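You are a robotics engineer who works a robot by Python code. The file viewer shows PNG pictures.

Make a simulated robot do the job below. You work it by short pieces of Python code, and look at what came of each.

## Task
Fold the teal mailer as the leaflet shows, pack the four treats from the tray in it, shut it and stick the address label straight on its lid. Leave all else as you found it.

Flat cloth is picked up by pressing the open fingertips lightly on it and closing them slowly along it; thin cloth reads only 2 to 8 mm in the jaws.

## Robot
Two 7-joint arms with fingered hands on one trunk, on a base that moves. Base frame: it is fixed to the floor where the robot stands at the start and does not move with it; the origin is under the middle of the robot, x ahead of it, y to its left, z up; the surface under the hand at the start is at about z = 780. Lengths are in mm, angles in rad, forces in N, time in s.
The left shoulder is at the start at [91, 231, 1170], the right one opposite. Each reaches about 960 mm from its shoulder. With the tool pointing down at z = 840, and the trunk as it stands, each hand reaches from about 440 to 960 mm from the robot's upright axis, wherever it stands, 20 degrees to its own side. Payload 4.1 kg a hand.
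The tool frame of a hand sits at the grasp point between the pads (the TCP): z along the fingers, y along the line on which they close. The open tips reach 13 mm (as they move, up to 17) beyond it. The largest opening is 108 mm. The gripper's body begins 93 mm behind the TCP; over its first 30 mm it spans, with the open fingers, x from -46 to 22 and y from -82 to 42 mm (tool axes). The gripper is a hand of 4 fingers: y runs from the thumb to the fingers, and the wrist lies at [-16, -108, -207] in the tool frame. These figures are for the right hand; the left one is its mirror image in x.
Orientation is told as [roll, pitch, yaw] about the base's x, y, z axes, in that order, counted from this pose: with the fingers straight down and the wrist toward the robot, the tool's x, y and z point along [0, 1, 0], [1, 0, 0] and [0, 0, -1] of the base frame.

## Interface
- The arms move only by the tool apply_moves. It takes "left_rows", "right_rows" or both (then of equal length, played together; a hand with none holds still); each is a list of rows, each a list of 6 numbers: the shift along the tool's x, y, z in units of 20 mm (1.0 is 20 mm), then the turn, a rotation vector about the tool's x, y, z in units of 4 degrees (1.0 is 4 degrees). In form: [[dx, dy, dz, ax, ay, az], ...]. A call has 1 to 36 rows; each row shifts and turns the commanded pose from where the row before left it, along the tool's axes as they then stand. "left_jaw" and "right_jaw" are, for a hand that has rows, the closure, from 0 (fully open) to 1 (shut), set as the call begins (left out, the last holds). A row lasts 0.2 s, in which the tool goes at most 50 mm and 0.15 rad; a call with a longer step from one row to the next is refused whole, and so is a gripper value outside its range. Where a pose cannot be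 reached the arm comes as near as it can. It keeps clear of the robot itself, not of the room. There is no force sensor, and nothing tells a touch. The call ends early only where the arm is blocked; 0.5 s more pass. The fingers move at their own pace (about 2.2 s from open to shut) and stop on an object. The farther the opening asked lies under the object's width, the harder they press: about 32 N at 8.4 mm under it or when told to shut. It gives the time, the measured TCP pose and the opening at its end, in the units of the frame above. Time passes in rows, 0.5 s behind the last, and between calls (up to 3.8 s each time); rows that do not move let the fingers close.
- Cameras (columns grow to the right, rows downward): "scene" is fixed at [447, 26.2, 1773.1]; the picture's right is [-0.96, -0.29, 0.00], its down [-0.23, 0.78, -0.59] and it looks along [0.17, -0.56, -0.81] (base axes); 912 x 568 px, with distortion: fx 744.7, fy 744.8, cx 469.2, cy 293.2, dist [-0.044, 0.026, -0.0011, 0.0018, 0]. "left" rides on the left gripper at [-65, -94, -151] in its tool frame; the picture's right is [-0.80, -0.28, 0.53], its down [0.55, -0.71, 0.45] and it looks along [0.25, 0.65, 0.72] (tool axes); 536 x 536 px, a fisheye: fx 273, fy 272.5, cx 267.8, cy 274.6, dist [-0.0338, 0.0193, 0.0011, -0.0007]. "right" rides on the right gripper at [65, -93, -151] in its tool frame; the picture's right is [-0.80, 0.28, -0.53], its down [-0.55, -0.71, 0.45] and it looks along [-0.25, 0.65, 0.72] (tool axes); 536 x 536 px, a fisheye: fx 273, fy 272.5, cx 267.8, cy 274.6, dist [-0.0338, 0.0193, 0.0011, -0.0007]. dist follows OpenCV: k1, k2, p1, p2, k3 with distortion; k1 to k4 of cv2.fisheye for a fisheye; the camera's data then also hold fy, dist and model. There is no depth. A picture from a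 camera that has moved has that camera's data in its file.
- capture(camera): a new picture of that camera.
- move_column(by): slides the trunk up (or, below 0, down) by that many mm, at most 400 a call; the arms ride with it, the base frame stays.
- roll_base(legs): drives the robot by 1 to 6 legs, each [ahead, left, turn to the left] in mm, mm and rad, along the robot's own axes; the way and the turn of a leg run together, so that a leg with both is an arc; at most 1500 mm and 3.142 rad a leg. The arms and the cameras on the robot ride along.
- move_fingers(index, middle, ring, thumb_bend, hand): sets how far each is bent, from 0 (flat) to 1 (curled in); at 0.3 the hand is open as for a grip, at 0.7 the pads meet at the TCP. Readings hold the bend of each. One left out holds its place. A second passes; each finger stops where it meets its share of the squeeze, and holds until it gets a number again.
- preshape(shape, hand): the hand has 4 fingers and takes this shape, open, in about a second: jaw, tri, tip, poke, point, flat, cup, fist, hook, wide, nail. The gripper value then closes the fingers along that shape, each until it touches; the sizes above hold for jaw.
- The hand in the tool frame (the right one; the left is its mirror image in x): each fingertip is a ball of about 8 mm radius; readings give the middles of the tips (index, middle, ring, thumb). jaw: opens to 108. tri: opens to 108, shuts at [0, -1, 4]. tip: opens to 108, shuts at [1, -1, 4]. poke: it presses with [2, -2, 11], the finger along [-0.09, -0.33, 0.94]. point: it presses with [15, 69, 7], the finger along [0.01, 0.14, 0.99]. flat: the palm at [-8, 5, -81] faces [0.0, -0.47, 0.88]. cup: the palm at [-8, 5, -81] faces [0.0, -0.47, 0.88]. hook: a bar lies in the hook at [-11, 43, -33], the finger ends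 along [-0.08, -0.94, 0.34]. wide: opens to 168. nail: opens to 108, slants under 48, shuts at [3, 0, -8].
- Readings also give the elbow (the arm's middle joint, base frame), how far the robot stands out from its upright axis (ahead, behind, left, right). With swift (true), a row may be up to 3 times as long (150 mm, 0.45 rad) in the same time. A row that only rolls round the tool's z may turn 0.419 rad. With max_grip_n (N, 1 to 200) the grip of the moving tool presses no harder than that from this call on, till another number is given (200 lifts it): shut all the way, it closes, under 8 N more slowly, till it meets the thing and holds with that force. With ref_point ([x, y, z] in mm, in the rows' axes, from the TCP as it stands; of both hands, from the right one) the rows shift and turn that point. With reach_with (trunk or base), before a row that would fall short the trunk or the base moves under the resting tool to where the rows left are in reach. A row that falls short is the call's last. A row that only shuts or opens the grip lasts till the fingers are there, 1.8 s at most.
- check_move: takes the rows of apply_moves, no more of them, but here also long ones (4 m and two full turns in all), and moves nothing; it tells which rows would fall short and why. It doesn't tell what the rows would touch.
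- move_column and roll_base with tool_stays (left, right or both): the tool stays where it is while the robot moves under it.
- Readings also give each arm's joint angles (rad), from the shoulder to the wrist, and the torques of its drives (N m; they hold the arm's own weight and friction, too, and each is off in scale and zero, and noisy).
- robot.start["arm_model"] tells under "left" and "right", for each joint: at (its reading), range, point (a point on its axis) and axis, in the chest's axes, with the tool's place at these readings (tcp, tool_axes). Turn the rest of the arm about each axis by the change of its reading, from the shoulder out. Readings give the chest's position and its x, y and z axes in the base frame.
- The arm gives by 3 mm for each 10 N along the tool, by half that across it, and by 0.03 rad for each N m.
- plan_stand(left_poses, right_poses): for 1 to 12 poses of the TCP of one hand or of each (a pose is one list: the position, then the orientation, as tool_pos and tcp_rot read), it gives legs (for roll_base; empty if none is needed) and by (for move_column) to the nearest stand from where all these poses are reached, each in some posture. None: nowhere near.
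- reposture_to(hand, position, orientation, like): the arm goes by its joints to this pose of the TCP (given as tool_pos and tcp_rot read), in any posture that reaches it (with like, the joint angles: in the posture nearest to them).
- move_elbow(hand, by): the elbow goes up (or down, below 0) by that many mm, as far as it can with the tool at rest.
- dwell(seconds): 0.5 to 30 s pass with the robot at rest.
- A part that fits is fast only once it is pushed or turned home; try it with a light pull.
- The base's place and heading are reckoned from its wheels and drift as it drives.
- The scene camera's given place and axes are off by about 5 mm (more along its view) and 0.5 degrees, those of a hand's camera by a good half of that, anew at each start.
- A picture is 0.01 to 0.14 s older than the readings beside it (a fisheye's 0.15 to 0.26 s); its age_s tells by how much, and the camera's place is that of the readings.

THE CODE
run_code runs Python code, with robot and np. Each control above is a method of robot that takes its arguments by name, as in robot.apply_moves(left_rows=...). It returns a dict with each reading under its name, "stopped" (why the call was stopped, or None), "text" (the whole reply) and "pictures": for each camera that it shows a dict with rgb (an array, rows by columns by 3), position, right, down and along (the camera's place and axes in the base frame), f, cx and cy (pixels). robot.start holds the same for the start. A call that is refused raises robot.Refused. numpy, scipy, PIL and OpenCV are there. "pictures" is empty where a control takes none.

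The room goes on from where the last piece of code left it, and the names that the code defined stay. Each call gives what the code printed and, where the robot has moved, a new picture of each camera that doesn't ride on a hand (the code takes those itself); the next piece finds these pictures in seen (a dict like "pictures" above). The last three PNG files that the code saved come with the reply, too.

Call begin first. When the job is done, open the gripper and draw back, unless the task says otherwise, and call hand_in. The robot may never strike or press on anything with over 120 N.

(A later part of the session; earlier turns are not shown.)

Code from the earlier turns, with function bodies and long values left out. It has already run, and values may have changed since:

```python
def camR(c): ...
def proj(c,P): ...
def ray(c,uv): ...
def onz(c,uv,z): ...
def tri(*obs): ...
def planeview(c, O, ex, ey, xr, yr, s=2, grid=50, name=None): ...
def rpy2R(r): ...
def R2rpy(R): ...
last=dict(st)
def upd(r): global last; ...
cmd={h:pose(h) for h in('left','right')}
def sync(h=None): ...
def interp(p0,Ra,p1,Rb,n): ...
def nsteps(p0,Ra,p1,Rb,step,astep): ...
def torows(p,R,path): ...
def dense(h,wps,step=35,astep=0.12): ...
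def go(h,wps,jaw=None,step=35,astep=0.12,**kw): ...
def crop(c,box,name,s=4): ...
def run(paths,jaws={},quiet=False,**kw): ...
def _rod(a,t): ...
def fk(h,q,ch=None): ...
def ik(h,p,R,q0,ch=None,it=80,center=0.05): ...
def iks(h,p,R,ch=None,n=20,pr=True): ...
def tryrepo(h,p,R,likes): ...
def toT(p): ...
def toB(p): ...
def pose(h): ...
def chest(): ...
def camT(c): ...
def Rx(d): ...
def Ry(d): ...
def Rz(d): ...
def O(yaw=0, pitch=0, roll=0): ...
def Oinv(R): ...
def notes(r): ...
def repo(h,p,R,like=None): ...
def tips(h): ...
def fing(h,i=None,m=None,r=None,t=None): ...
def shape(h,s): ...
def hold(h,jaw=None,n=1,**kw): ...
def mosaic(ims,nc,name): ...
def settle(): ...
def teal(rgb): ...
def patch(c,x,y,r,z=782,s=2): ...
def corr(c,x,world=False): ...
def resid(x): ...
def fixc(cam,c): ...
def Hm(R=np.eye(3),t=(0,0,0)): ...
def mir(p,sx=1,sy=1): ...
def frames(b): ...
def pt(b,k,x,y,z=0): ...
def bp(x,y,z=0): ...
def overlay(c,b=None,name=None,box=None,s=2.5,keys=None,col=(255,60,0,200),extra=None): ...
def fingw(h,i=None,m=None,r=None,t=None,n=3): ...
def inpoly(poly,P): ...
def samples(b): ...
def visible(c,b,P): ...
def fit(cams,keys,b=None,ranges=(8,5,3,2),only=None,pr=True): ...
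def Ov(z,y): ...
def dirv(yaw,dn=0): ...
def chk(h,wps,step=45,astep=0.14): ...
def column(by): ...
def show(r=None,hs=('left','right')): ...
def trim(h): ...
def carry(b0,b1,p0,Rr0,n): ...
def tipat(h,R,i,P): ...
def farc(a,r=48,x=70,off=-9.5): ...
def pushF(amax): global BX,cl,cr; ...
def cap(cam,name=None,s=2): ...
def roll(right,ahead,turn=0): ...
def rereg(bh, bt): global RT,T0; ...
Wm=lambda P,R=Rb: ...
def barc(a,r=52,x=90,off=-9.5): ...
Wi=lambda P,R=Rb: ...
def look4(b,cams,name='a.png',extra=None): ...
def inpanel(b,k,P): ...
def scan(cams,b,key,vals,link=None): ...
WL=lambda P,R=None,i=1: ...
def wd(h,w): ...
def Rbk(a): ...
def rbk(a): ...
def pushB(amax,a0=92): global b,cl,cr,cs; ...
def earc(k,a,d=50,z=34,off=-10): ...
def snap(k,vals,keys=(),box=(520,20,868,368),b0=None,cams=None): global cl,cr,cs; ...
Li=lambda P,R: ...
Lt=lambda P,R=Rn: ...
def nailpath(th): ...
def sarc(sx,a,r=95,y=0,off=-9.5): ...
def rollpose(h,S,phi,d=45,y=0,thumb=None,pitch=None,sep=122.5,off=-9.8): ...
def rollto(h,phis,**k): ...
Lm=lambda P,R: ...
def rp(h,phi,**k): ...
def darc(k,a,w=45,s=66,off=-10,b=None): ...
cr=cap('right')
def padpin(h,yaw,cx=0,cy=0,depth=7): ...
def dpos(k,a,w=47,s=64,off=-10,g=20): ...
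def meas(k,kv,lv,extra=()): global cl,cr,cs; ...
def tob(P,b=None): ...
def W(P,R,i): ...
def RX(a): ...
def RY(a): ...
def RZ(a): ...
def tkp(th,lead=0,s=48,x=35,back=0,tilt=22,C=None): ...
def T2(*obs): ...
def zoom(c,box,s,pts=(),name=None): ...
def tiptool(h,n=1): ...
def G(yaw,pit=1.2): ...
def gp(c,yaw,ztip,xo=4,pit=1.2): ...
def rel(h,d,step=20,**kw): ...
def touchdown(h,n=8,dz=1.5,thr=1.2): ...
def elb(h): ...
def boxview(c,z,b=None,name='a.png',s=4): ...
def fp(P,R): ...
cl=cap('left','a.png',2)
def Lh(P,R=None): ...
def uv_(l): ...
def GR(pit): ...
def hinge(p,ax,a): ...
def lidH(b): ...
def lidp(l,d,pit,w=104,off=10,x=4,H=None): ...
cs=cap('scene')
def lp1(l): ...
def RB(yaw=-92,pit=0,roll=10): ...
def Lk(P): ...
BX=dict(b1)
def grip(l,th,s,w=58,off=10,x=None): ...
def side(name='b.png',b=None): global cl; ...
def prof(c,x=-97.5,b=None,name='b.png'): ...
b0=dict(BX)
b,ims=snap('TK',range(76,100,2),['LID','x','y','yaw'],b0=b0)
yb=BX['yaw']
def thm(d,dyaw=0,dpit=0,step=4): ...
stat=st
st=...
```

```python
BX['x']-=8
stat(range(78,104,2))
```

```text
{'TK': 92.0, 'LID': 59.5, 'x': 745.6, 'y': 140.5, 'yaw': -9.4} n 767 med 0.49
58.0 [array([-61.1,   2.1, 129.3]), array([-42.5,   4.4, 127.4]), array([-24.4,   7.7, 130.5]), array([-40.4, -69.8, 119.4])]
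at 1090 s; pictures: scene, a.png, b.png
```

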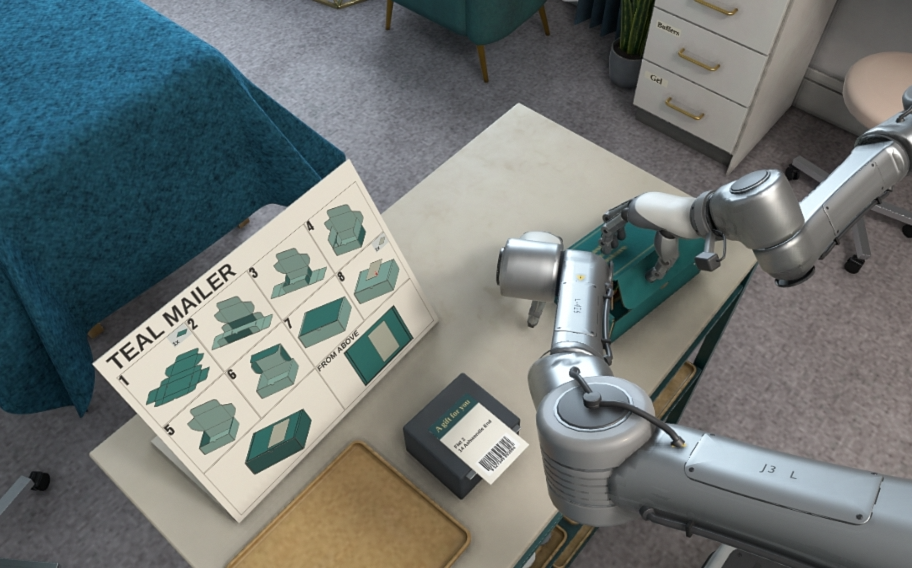

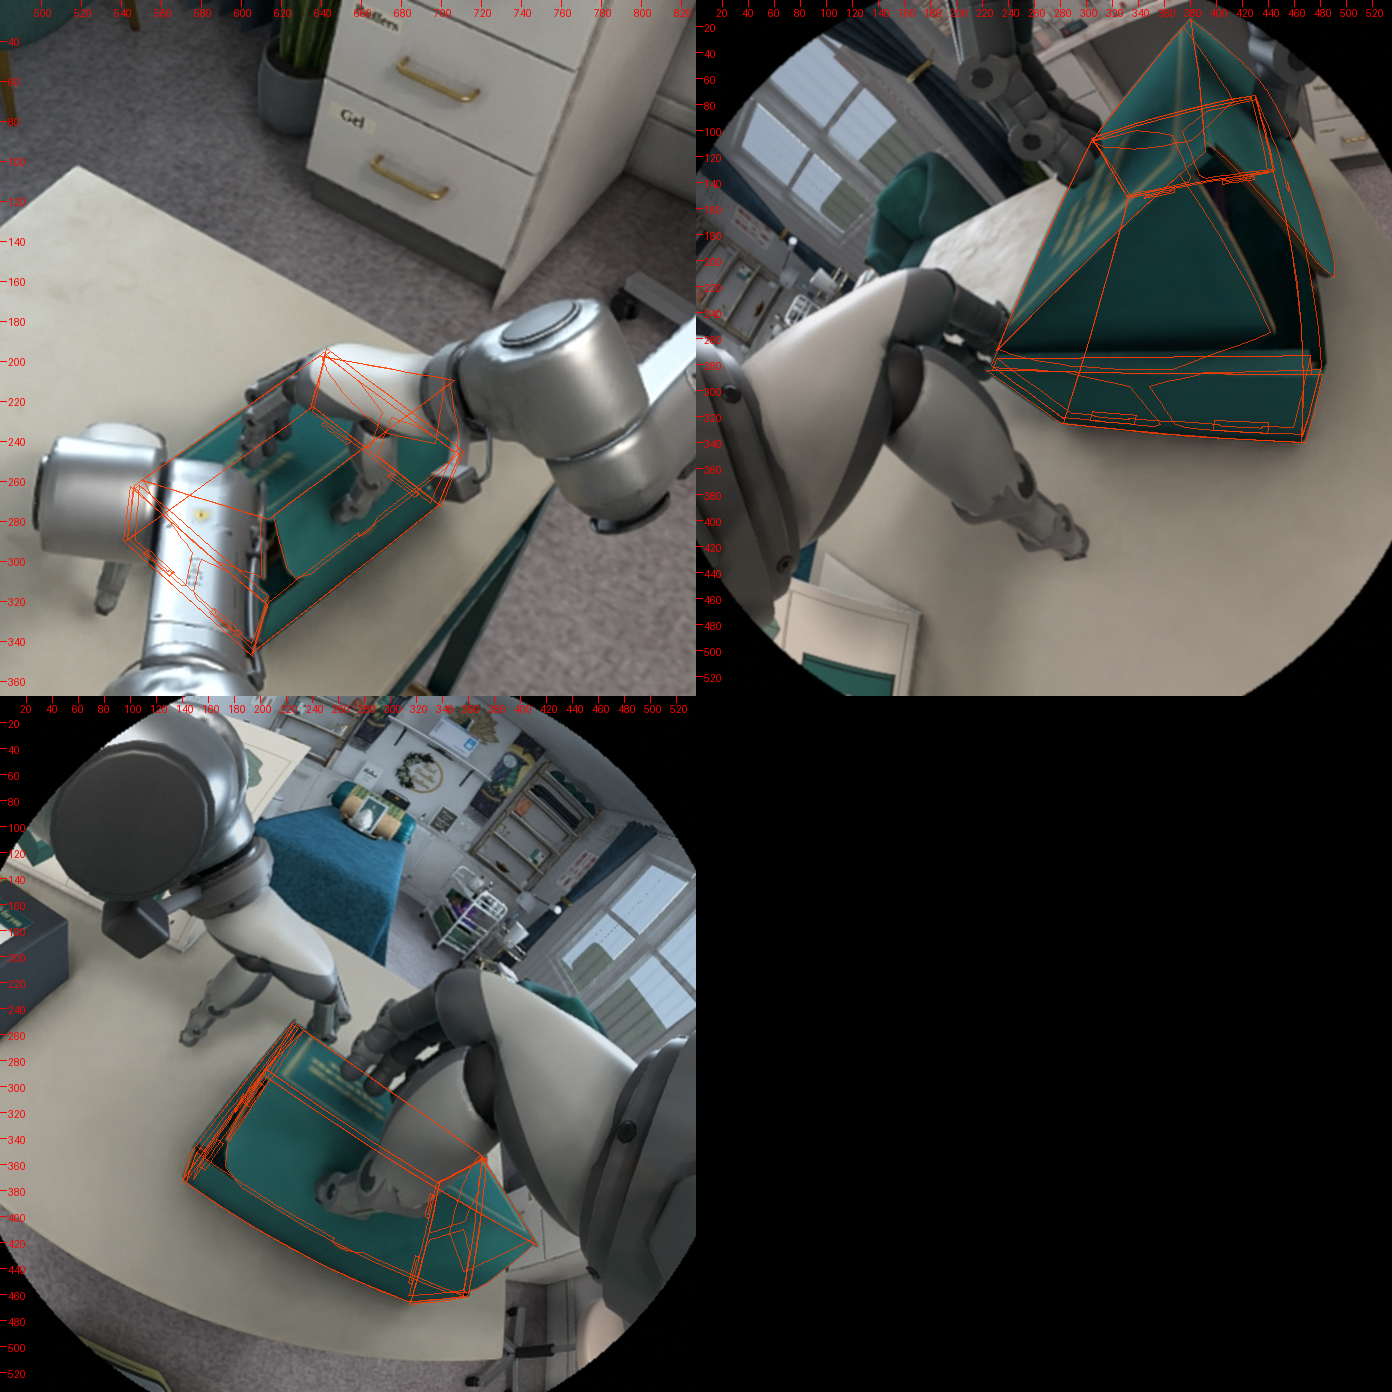

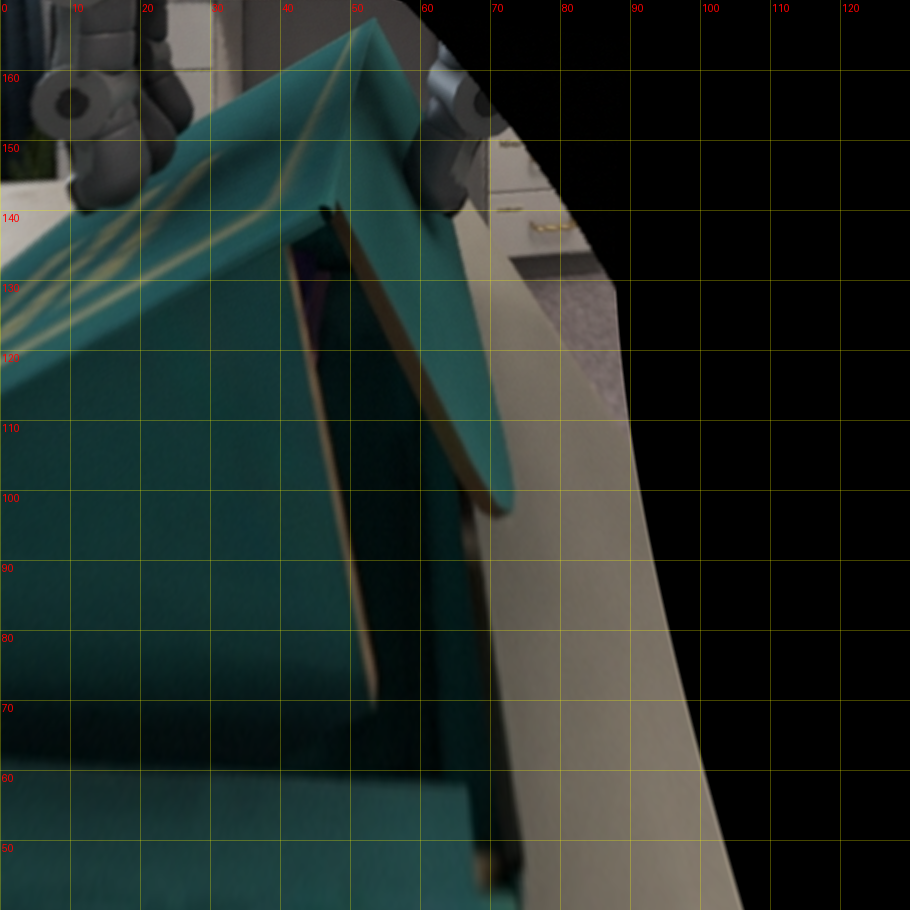

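```python
BX.update(x=b['x'],y=b['y'],yaw=b['yaw']); yb=BX['yaw']
thm((-9,7,-1.5),dyaw=0,dpit=2,step=3)
stat(range(92,112,2),lid=60)
```

```text
right: pos [681.5 122.1 908.4] err [-0.2 -3.7 -1.4] [-0.1  0.2 -0.2] w 58.7 q [ 0.82  0.67 -1.3   1.97  0.13 -1.39  1.63]
{'TK': 108.6, 'LID': 59.0, 'x': 746.1, 'y': 136.2, 'yaw': -10.8} n 685 med 0.62
58.4 [array([-74.4,   9.6, 129.5]), array([-55.9,  12.4, 127.5]), array([-37.9,  15.9, 130.7]), array([-52.6, -61.2, 117.1])]
at 1092 s; pictures: scene, a.png, b.png
```

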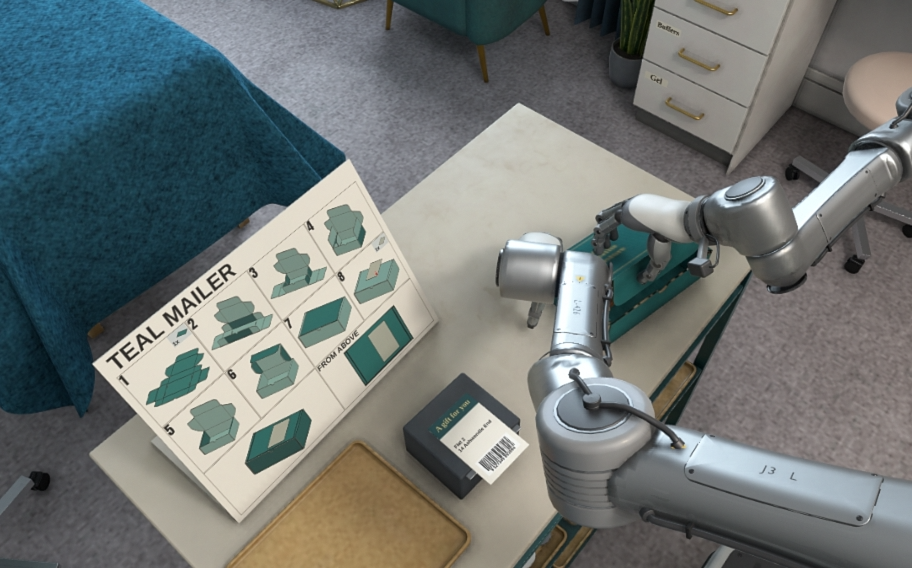

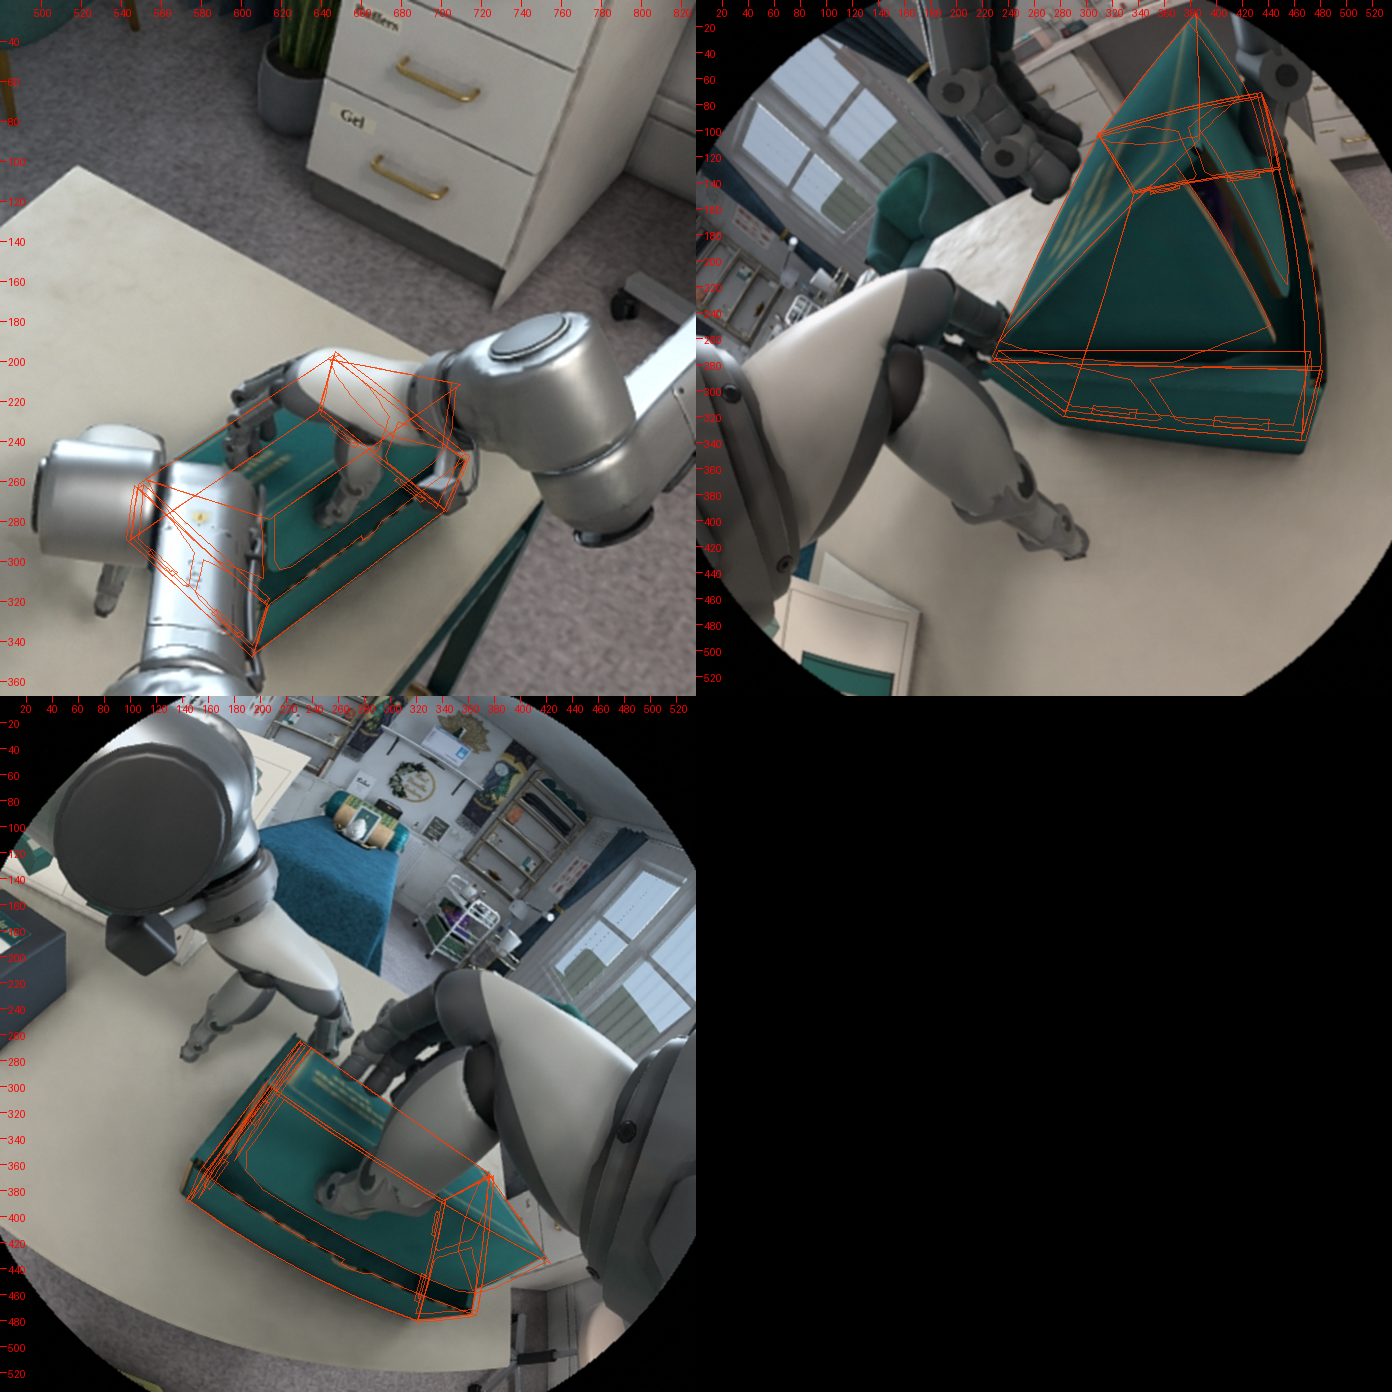

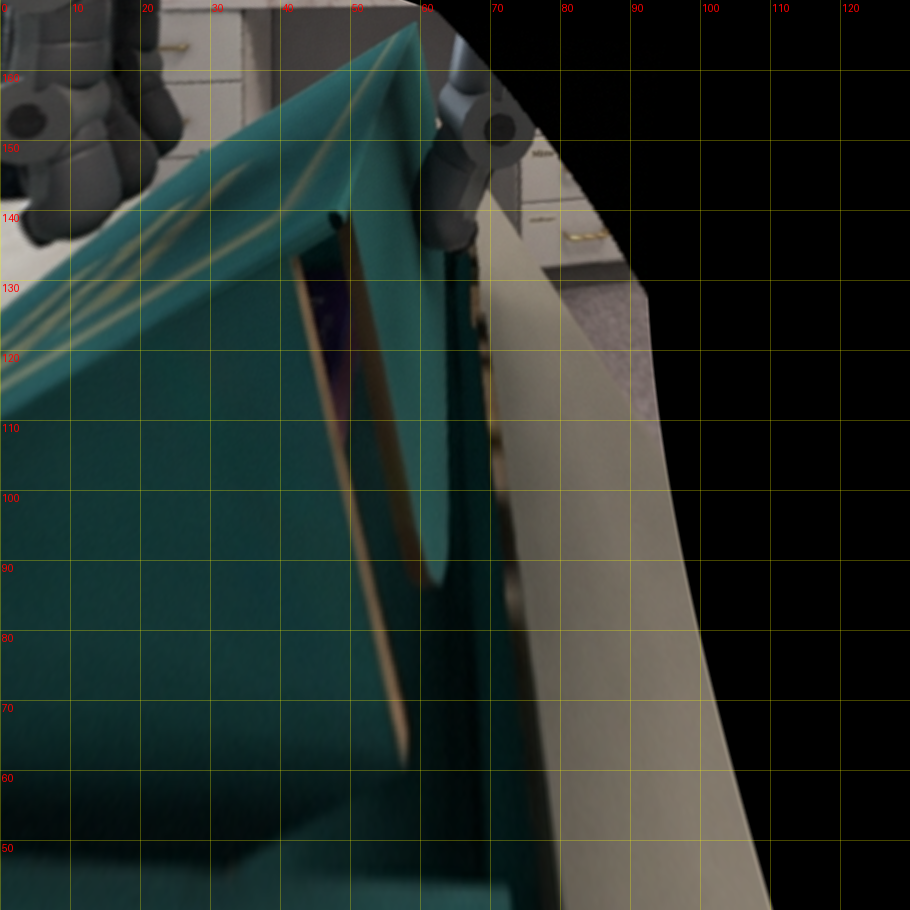

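```python
BX.update(x=b['x']-3,y=b['y'],yaw=b['yaw']); yb=BX['yaw']
thm((0,-1,-1),dpit=-6,step=3)
def about(h,a,H=(71,71.5),n=4,extra=(0,0,0)):
    p,R=cmd[h]; Rz=RZ(yb); C=bp(0,H[0],H[1]); wps=[]
    for i in range(1,n+1):
        Q=Rz@RX(a*i/n)@Rz.T; wps.append((C+Q@(p-C)+Rz@np.array(extra,float)*i/n,Q@R))
    return wps
go('right',about('right',10),step=5)
stat(range(96,112,2),lid=70)
```

```text
right: pos [682.2 123.3 903.3] err [ 0.7 -2.3 -1.6] [-0.2 -0.1  0.1] w 57.2 q [ 0.84  0.67 -1.26  1.95  0.27 -1.37  1.59]
right: pos [680.7 116.  886.2] err [ 0.6 -2.2 -1.8] [-0.1  0.  -0.3] w 57.9 q [ 0.77  0.65 -1.34  1.93 -0.02 -1.37  1.67]
{'TK': 107.4, 'LID': 68.3, 'x': 740.1, 'y': 136.5, 'yaw': -11.1} n 883 med 0.52
58.3 [array([-68.1,   3.7, 109.6]), array([-49.6,   6.6, 107.9]), array([-31.6,  10. , 111.3]), array([-46.3, -66.7,  91.8])]
at 1095 s; pictures: scene, a.png, b.png
```

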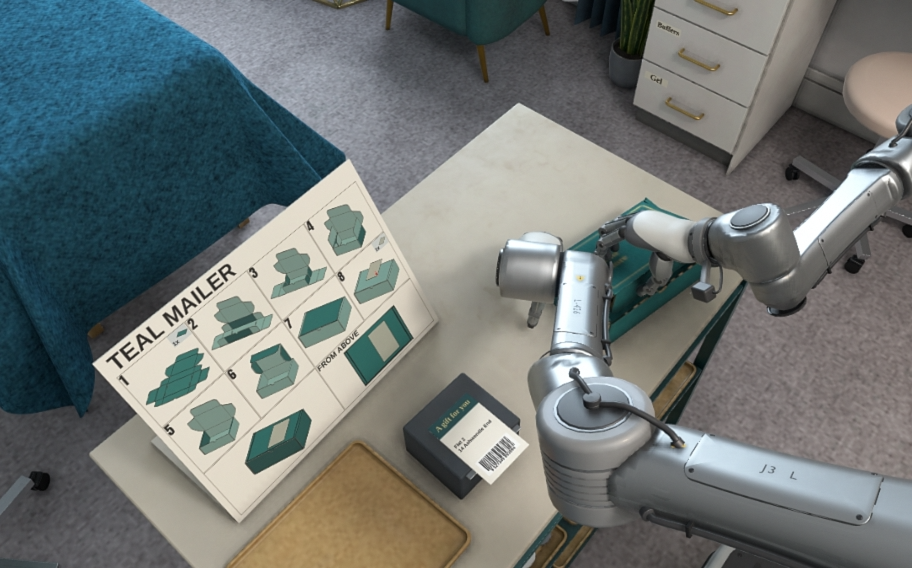

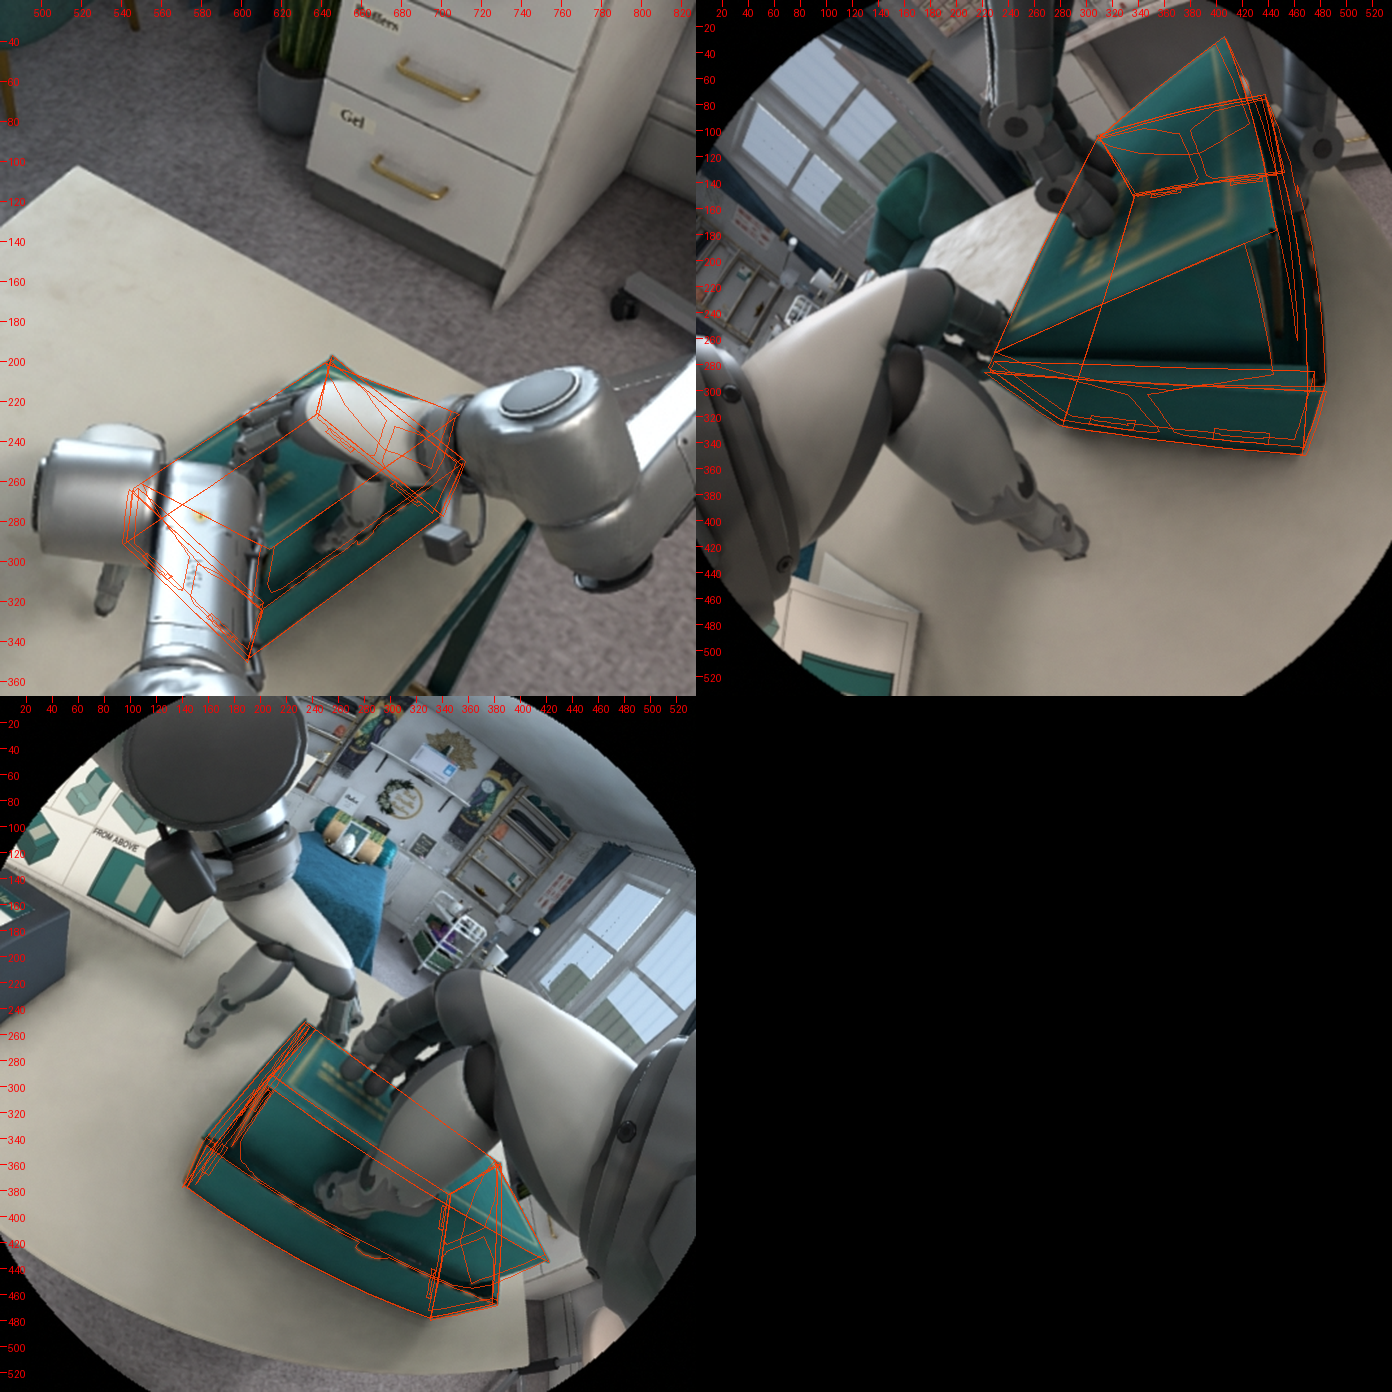

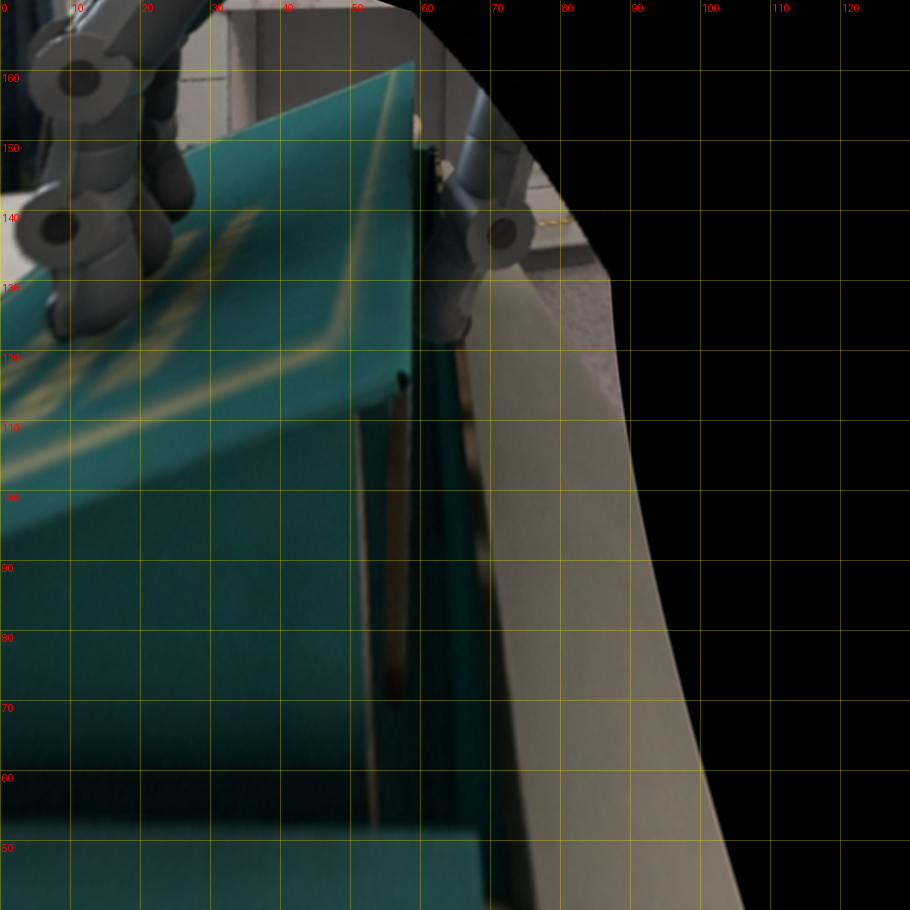

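```python
BX.update(x=b['x'],y=b['y'],yaw=b['yaw']); yb=BX['yaw']
rel('right',RZ(yb)@np.array([0,-14,0]),step=4)
wps=[lidp(74,95,6,w=58,x=-52),lidp(77,105,0,w=58,x=-45),lidp(80,112,-3,w=58,x=-40)]
print([(w[0]-cmd['right'][0]).round(1) for w in wps])
go('right',wps,step=5,astep=0.06)
stat(range(88,108,2),lid=80)
```

```text
right: pos [679.8 102.8 887.1] err [ 2.3 -1.6 -0.9] [ 0.3 -0.1 -0.3] w 57.4 q [ 0.76  0.65 -1.36  1.97 -0.04 -1.4   1.69]
[array([  0.9, -11.9,   1.8]), array([  5.6, -24.3,   3.3]), array([  8.9, -33.4,   1.2])]
right: pos [686.9  69.8 886.9] err [ 0.5 -1.2 -2.2] [ 0.4 -0.2  0.2] w 57.9 q [ 0.76  0.64 -1.24  2.04  0.3  -1.57  1.69]
{'TK': 99.4, 'LID': 81.3, 'x': 740.7, 'y': 138.0, 'yaw': -9.9} n 499 med 0.43
57.7 [array([-49.1, -39.6, 100.7]), array([-30.5, -41. ,  98.2]), array([-12. , -38.6, 101.6]), array([ -37.7, -113.3,  104.6])]
at 1099 s; pictures: scene, a.png, b.png
```

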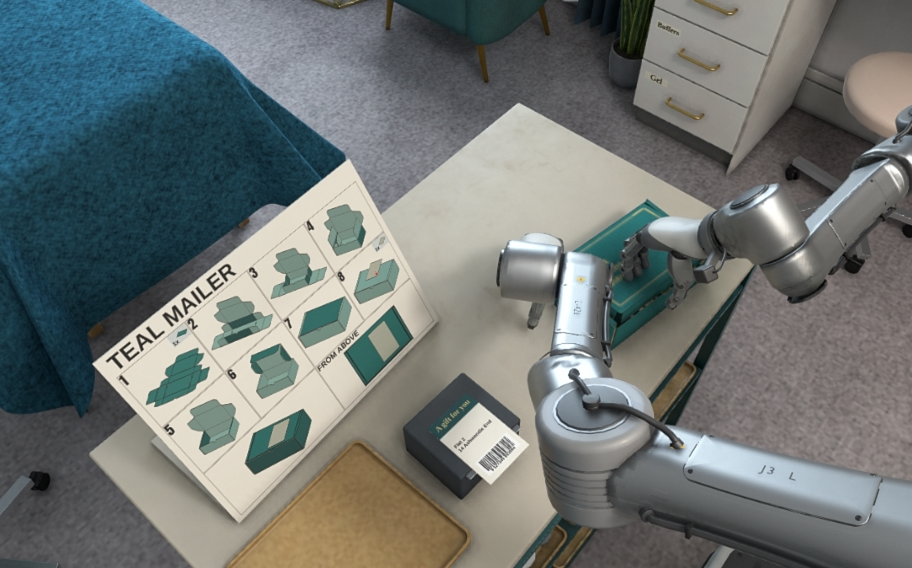

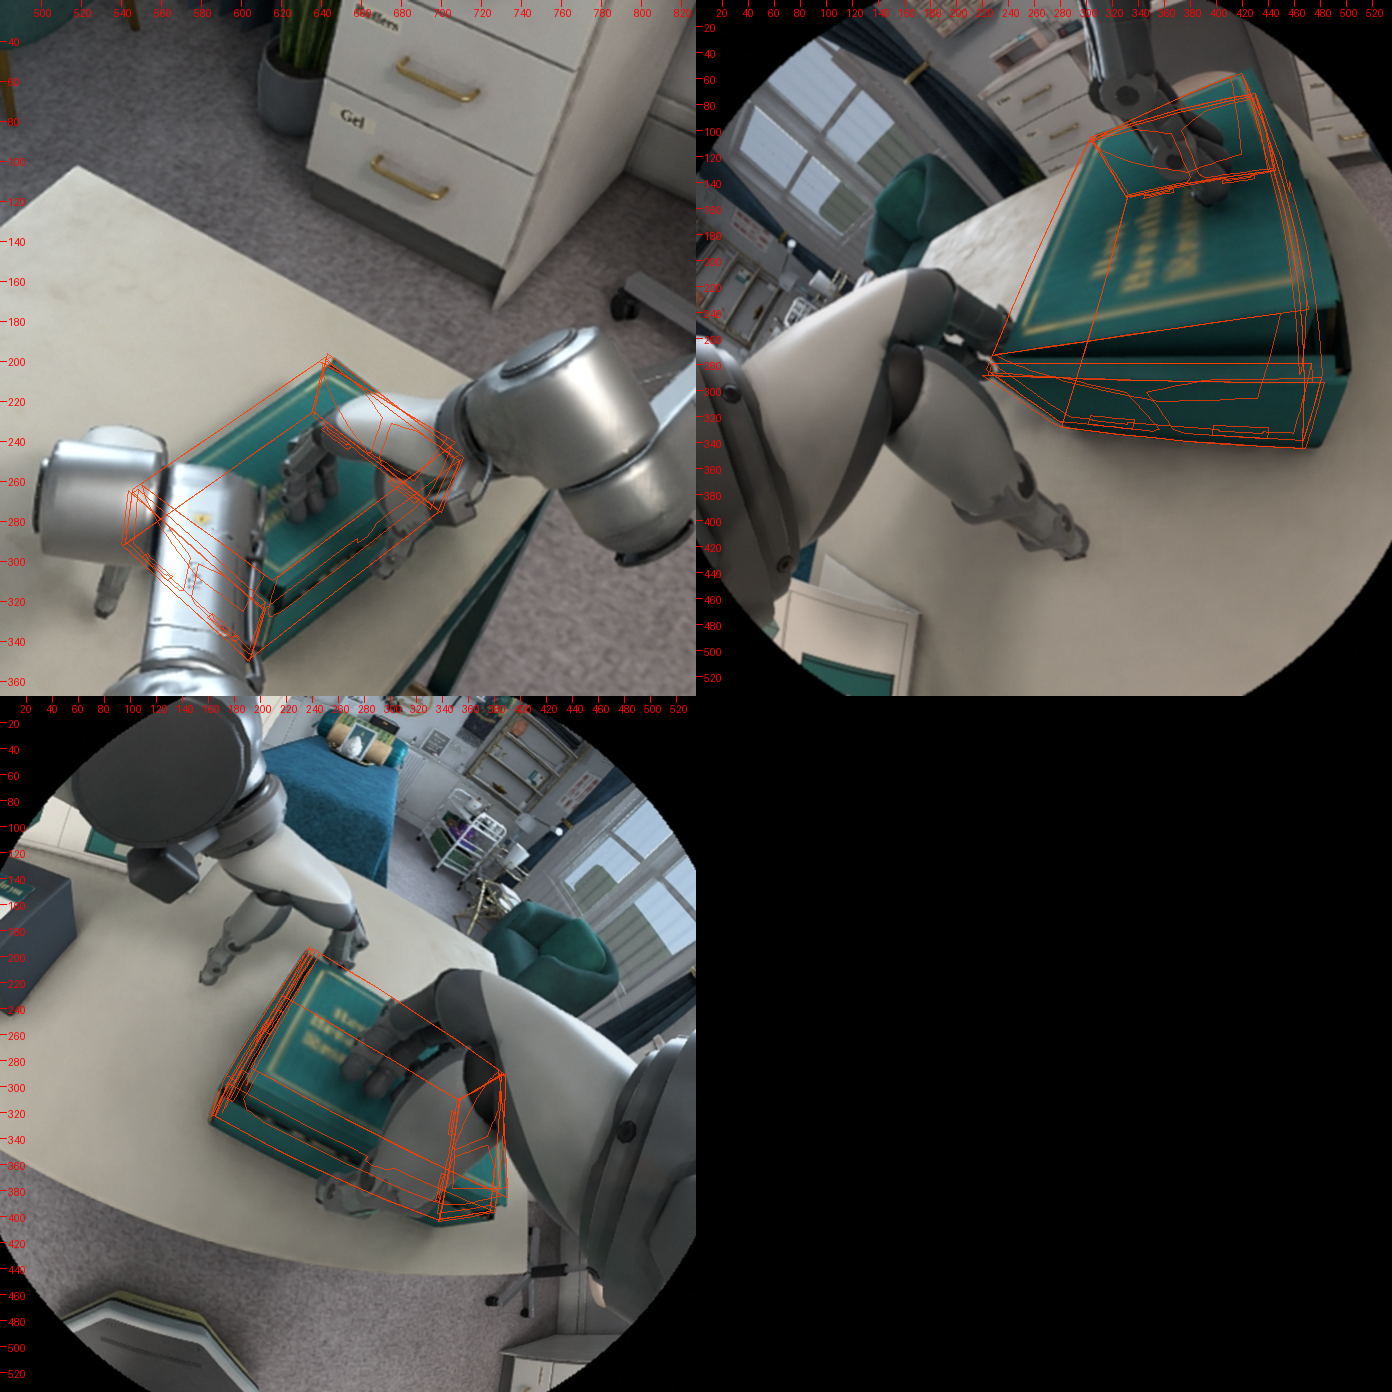

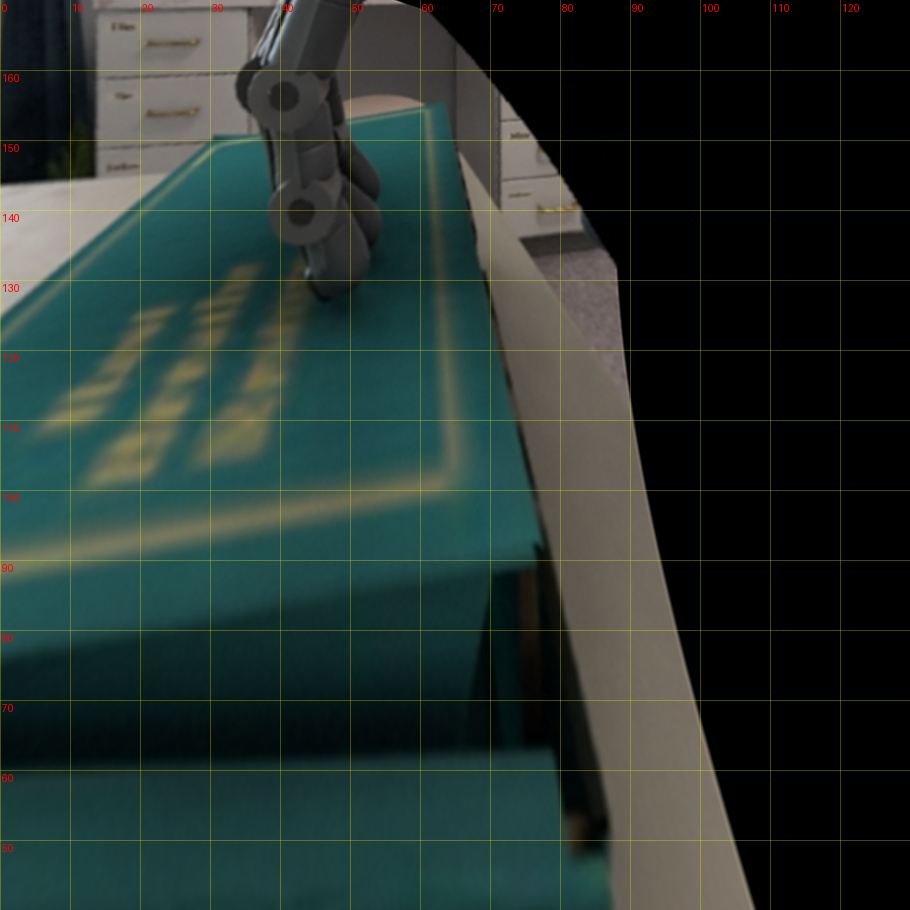

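```python
rel('right',(0,0,-12),step=4); print([tob(t).round(1) for t in tips('right')[:3]])
for i in range(5):
    rel('right',(0,0,-2.5),quiet=True); e=(pose('right')[0]-cmd['right'][0])[2]
    print(round(e,1),[tob(t).round(1)[2] for t in tips('right')[:3]])
    if e>2.5: break
BX['y']-=10
b0=dict(BX); b0.update(LID=90,TK=90)
b,ims=snap('LID',range(84,96,1),['x','y','yaw'],b0=b0)
look4(b,[cs,cl,cr]); zoom(cl,(200,40,536,380),3,[],'b.png')
```

```text
right: pos [687.7  69.5 875.4] err [ 1.3 -1.6 -1.7] [ 0.4 -0.2  0.1] w 57.8 q [ 0.74  0.63 -1.25  2.02  0.28 -1.55  1.69]
[array([-47.3, -39. ,  88.8]), array([-29.1, -39.1,  85. ]), array([-10.3, -37.2,  89.7])]
-2.0 [np.float64(86.0), np.float64(82.2), np.float64(86.9)]
-1.6 [np.float64(84.0), np.float64(82.2), np.float64(84.7)]
-1.4 [np.float64(81.7), np.float64(80.1), np.float64(82.5)]
-1.0 [np.float64(79.6), np.float64(77.0), np.float64(80.4)]
2.0 [np.float64(80.3), np.float64(78.3), np.float64(81.1)]
{'LID': 91.7, 'x': 739.1, 'y': 130.0, 'yaw': -10.0} n 843 med 0.51
at 1104 s; pictures: scene, a.png, b.png
```

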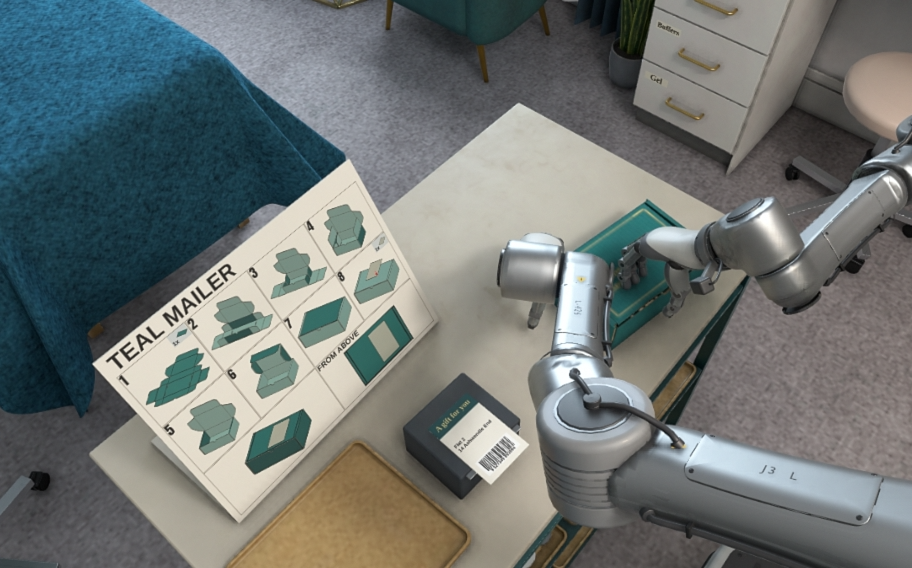

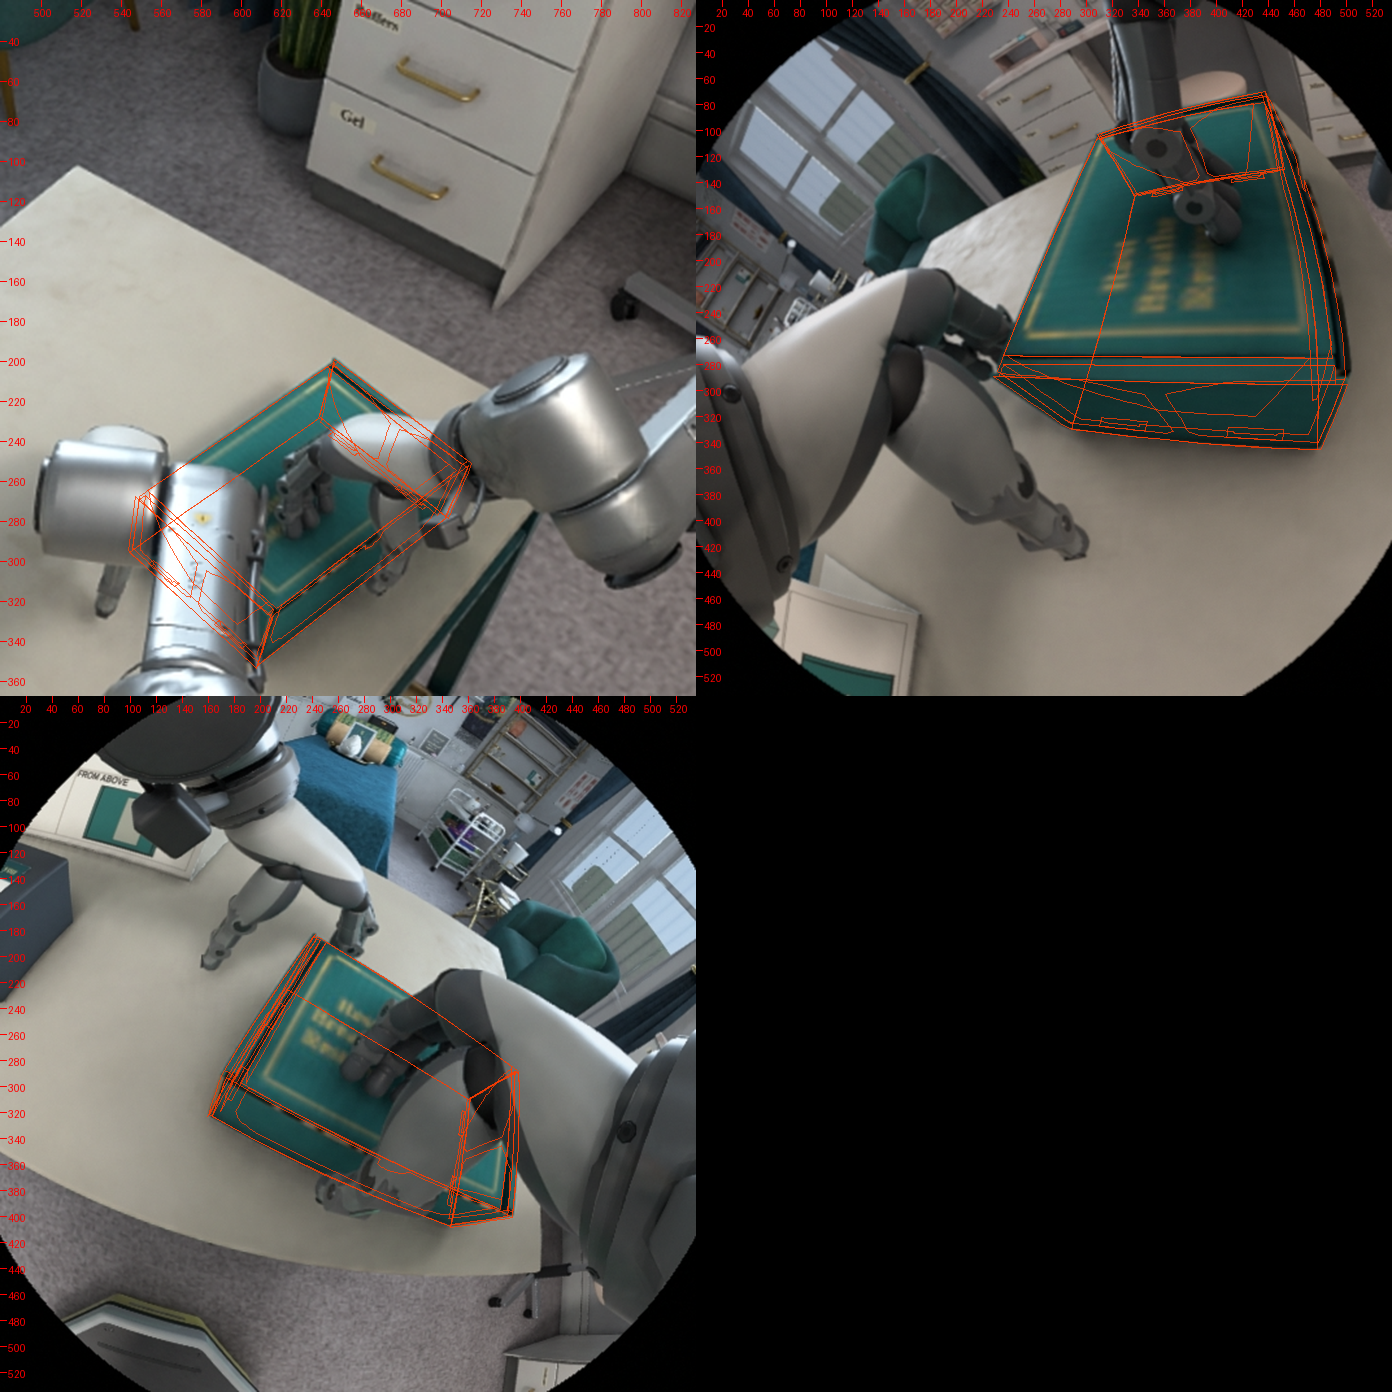

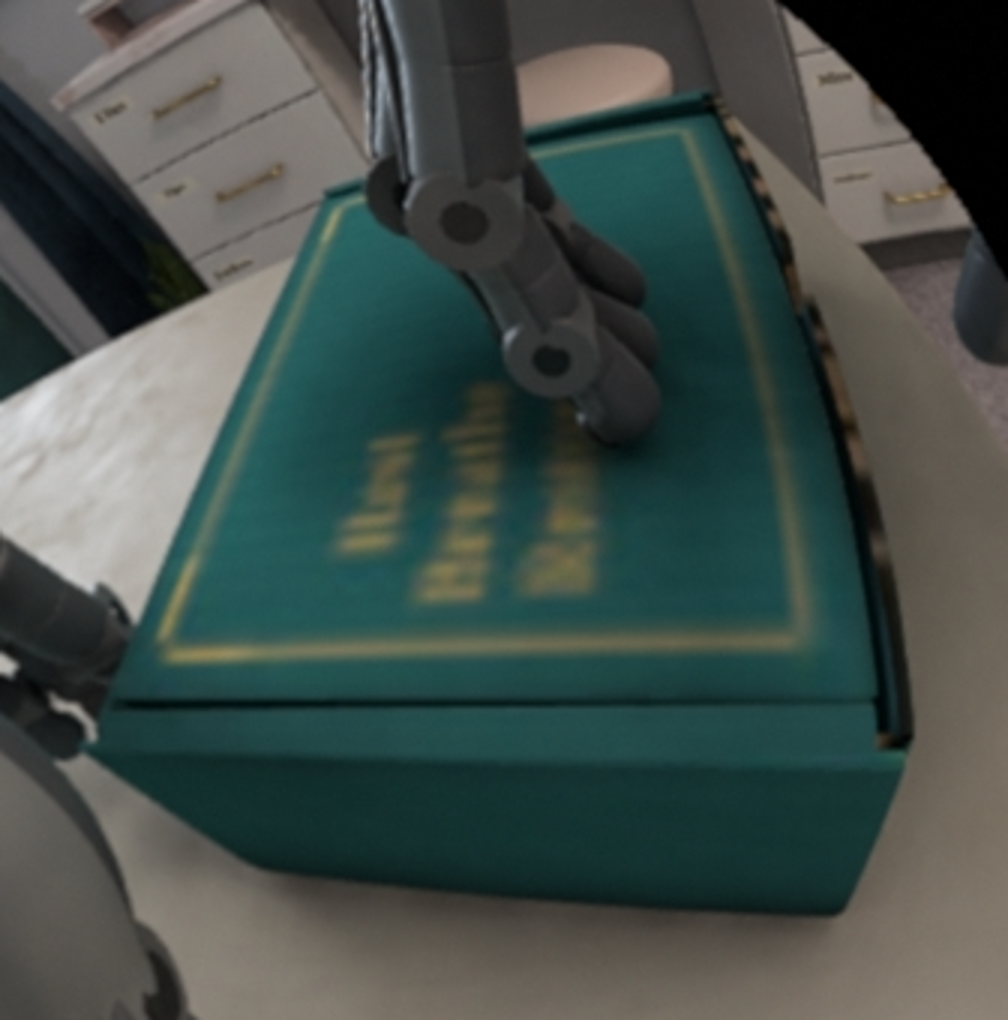

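```python
BX=dict(b); yb=BX['yaw']
robot.dwell(seconds=3)
rel('right',(0,0,14),step=1.5); rel('right',(0,0,30),step=8)
b,ims=snap('LID',range(80,96,1),['x','y','yaw'],b0=BX)
i1=zoom(cl,(200,40,536,380),2)
robot.dwell(seconds=8)
b,ims=snap('LID',range(80,96,1),['x','y','yaw'],b0=BX)
i2=zoom(cl,(200,40,536,380),2); mosaic([i1,i2],2,'b.png')
look4(b,[cs,cl,cr])
```

```text
right: pos [685.7  68.9 876.5] err [-0.7 -2.1 -2.1] [ 0.3 -0.   0.1] w 58.3 q [ 0.74  0.63 -1.24  2.02  0.28 -1.55  1.68]
right: pos [685.8  71.2 907. ] err [-0.6  0.1 -1.6] [ 0.3 -0.   0.1] w 58.3 q [ 0.78  0.64 -1.21  2.08  0.33 -1.61  1.68]
{'LID': 91.9, 'x': 739.4, 'y': 130.4, 'yaw': -9.8} n 804 med 0.3
{'LID': 92.0, 'x': 739.6, 'y': 130.4, 'yaw': -9.8} n 801 med 0.33
at 1119 s; pictures: scene, b.png, a.png
```

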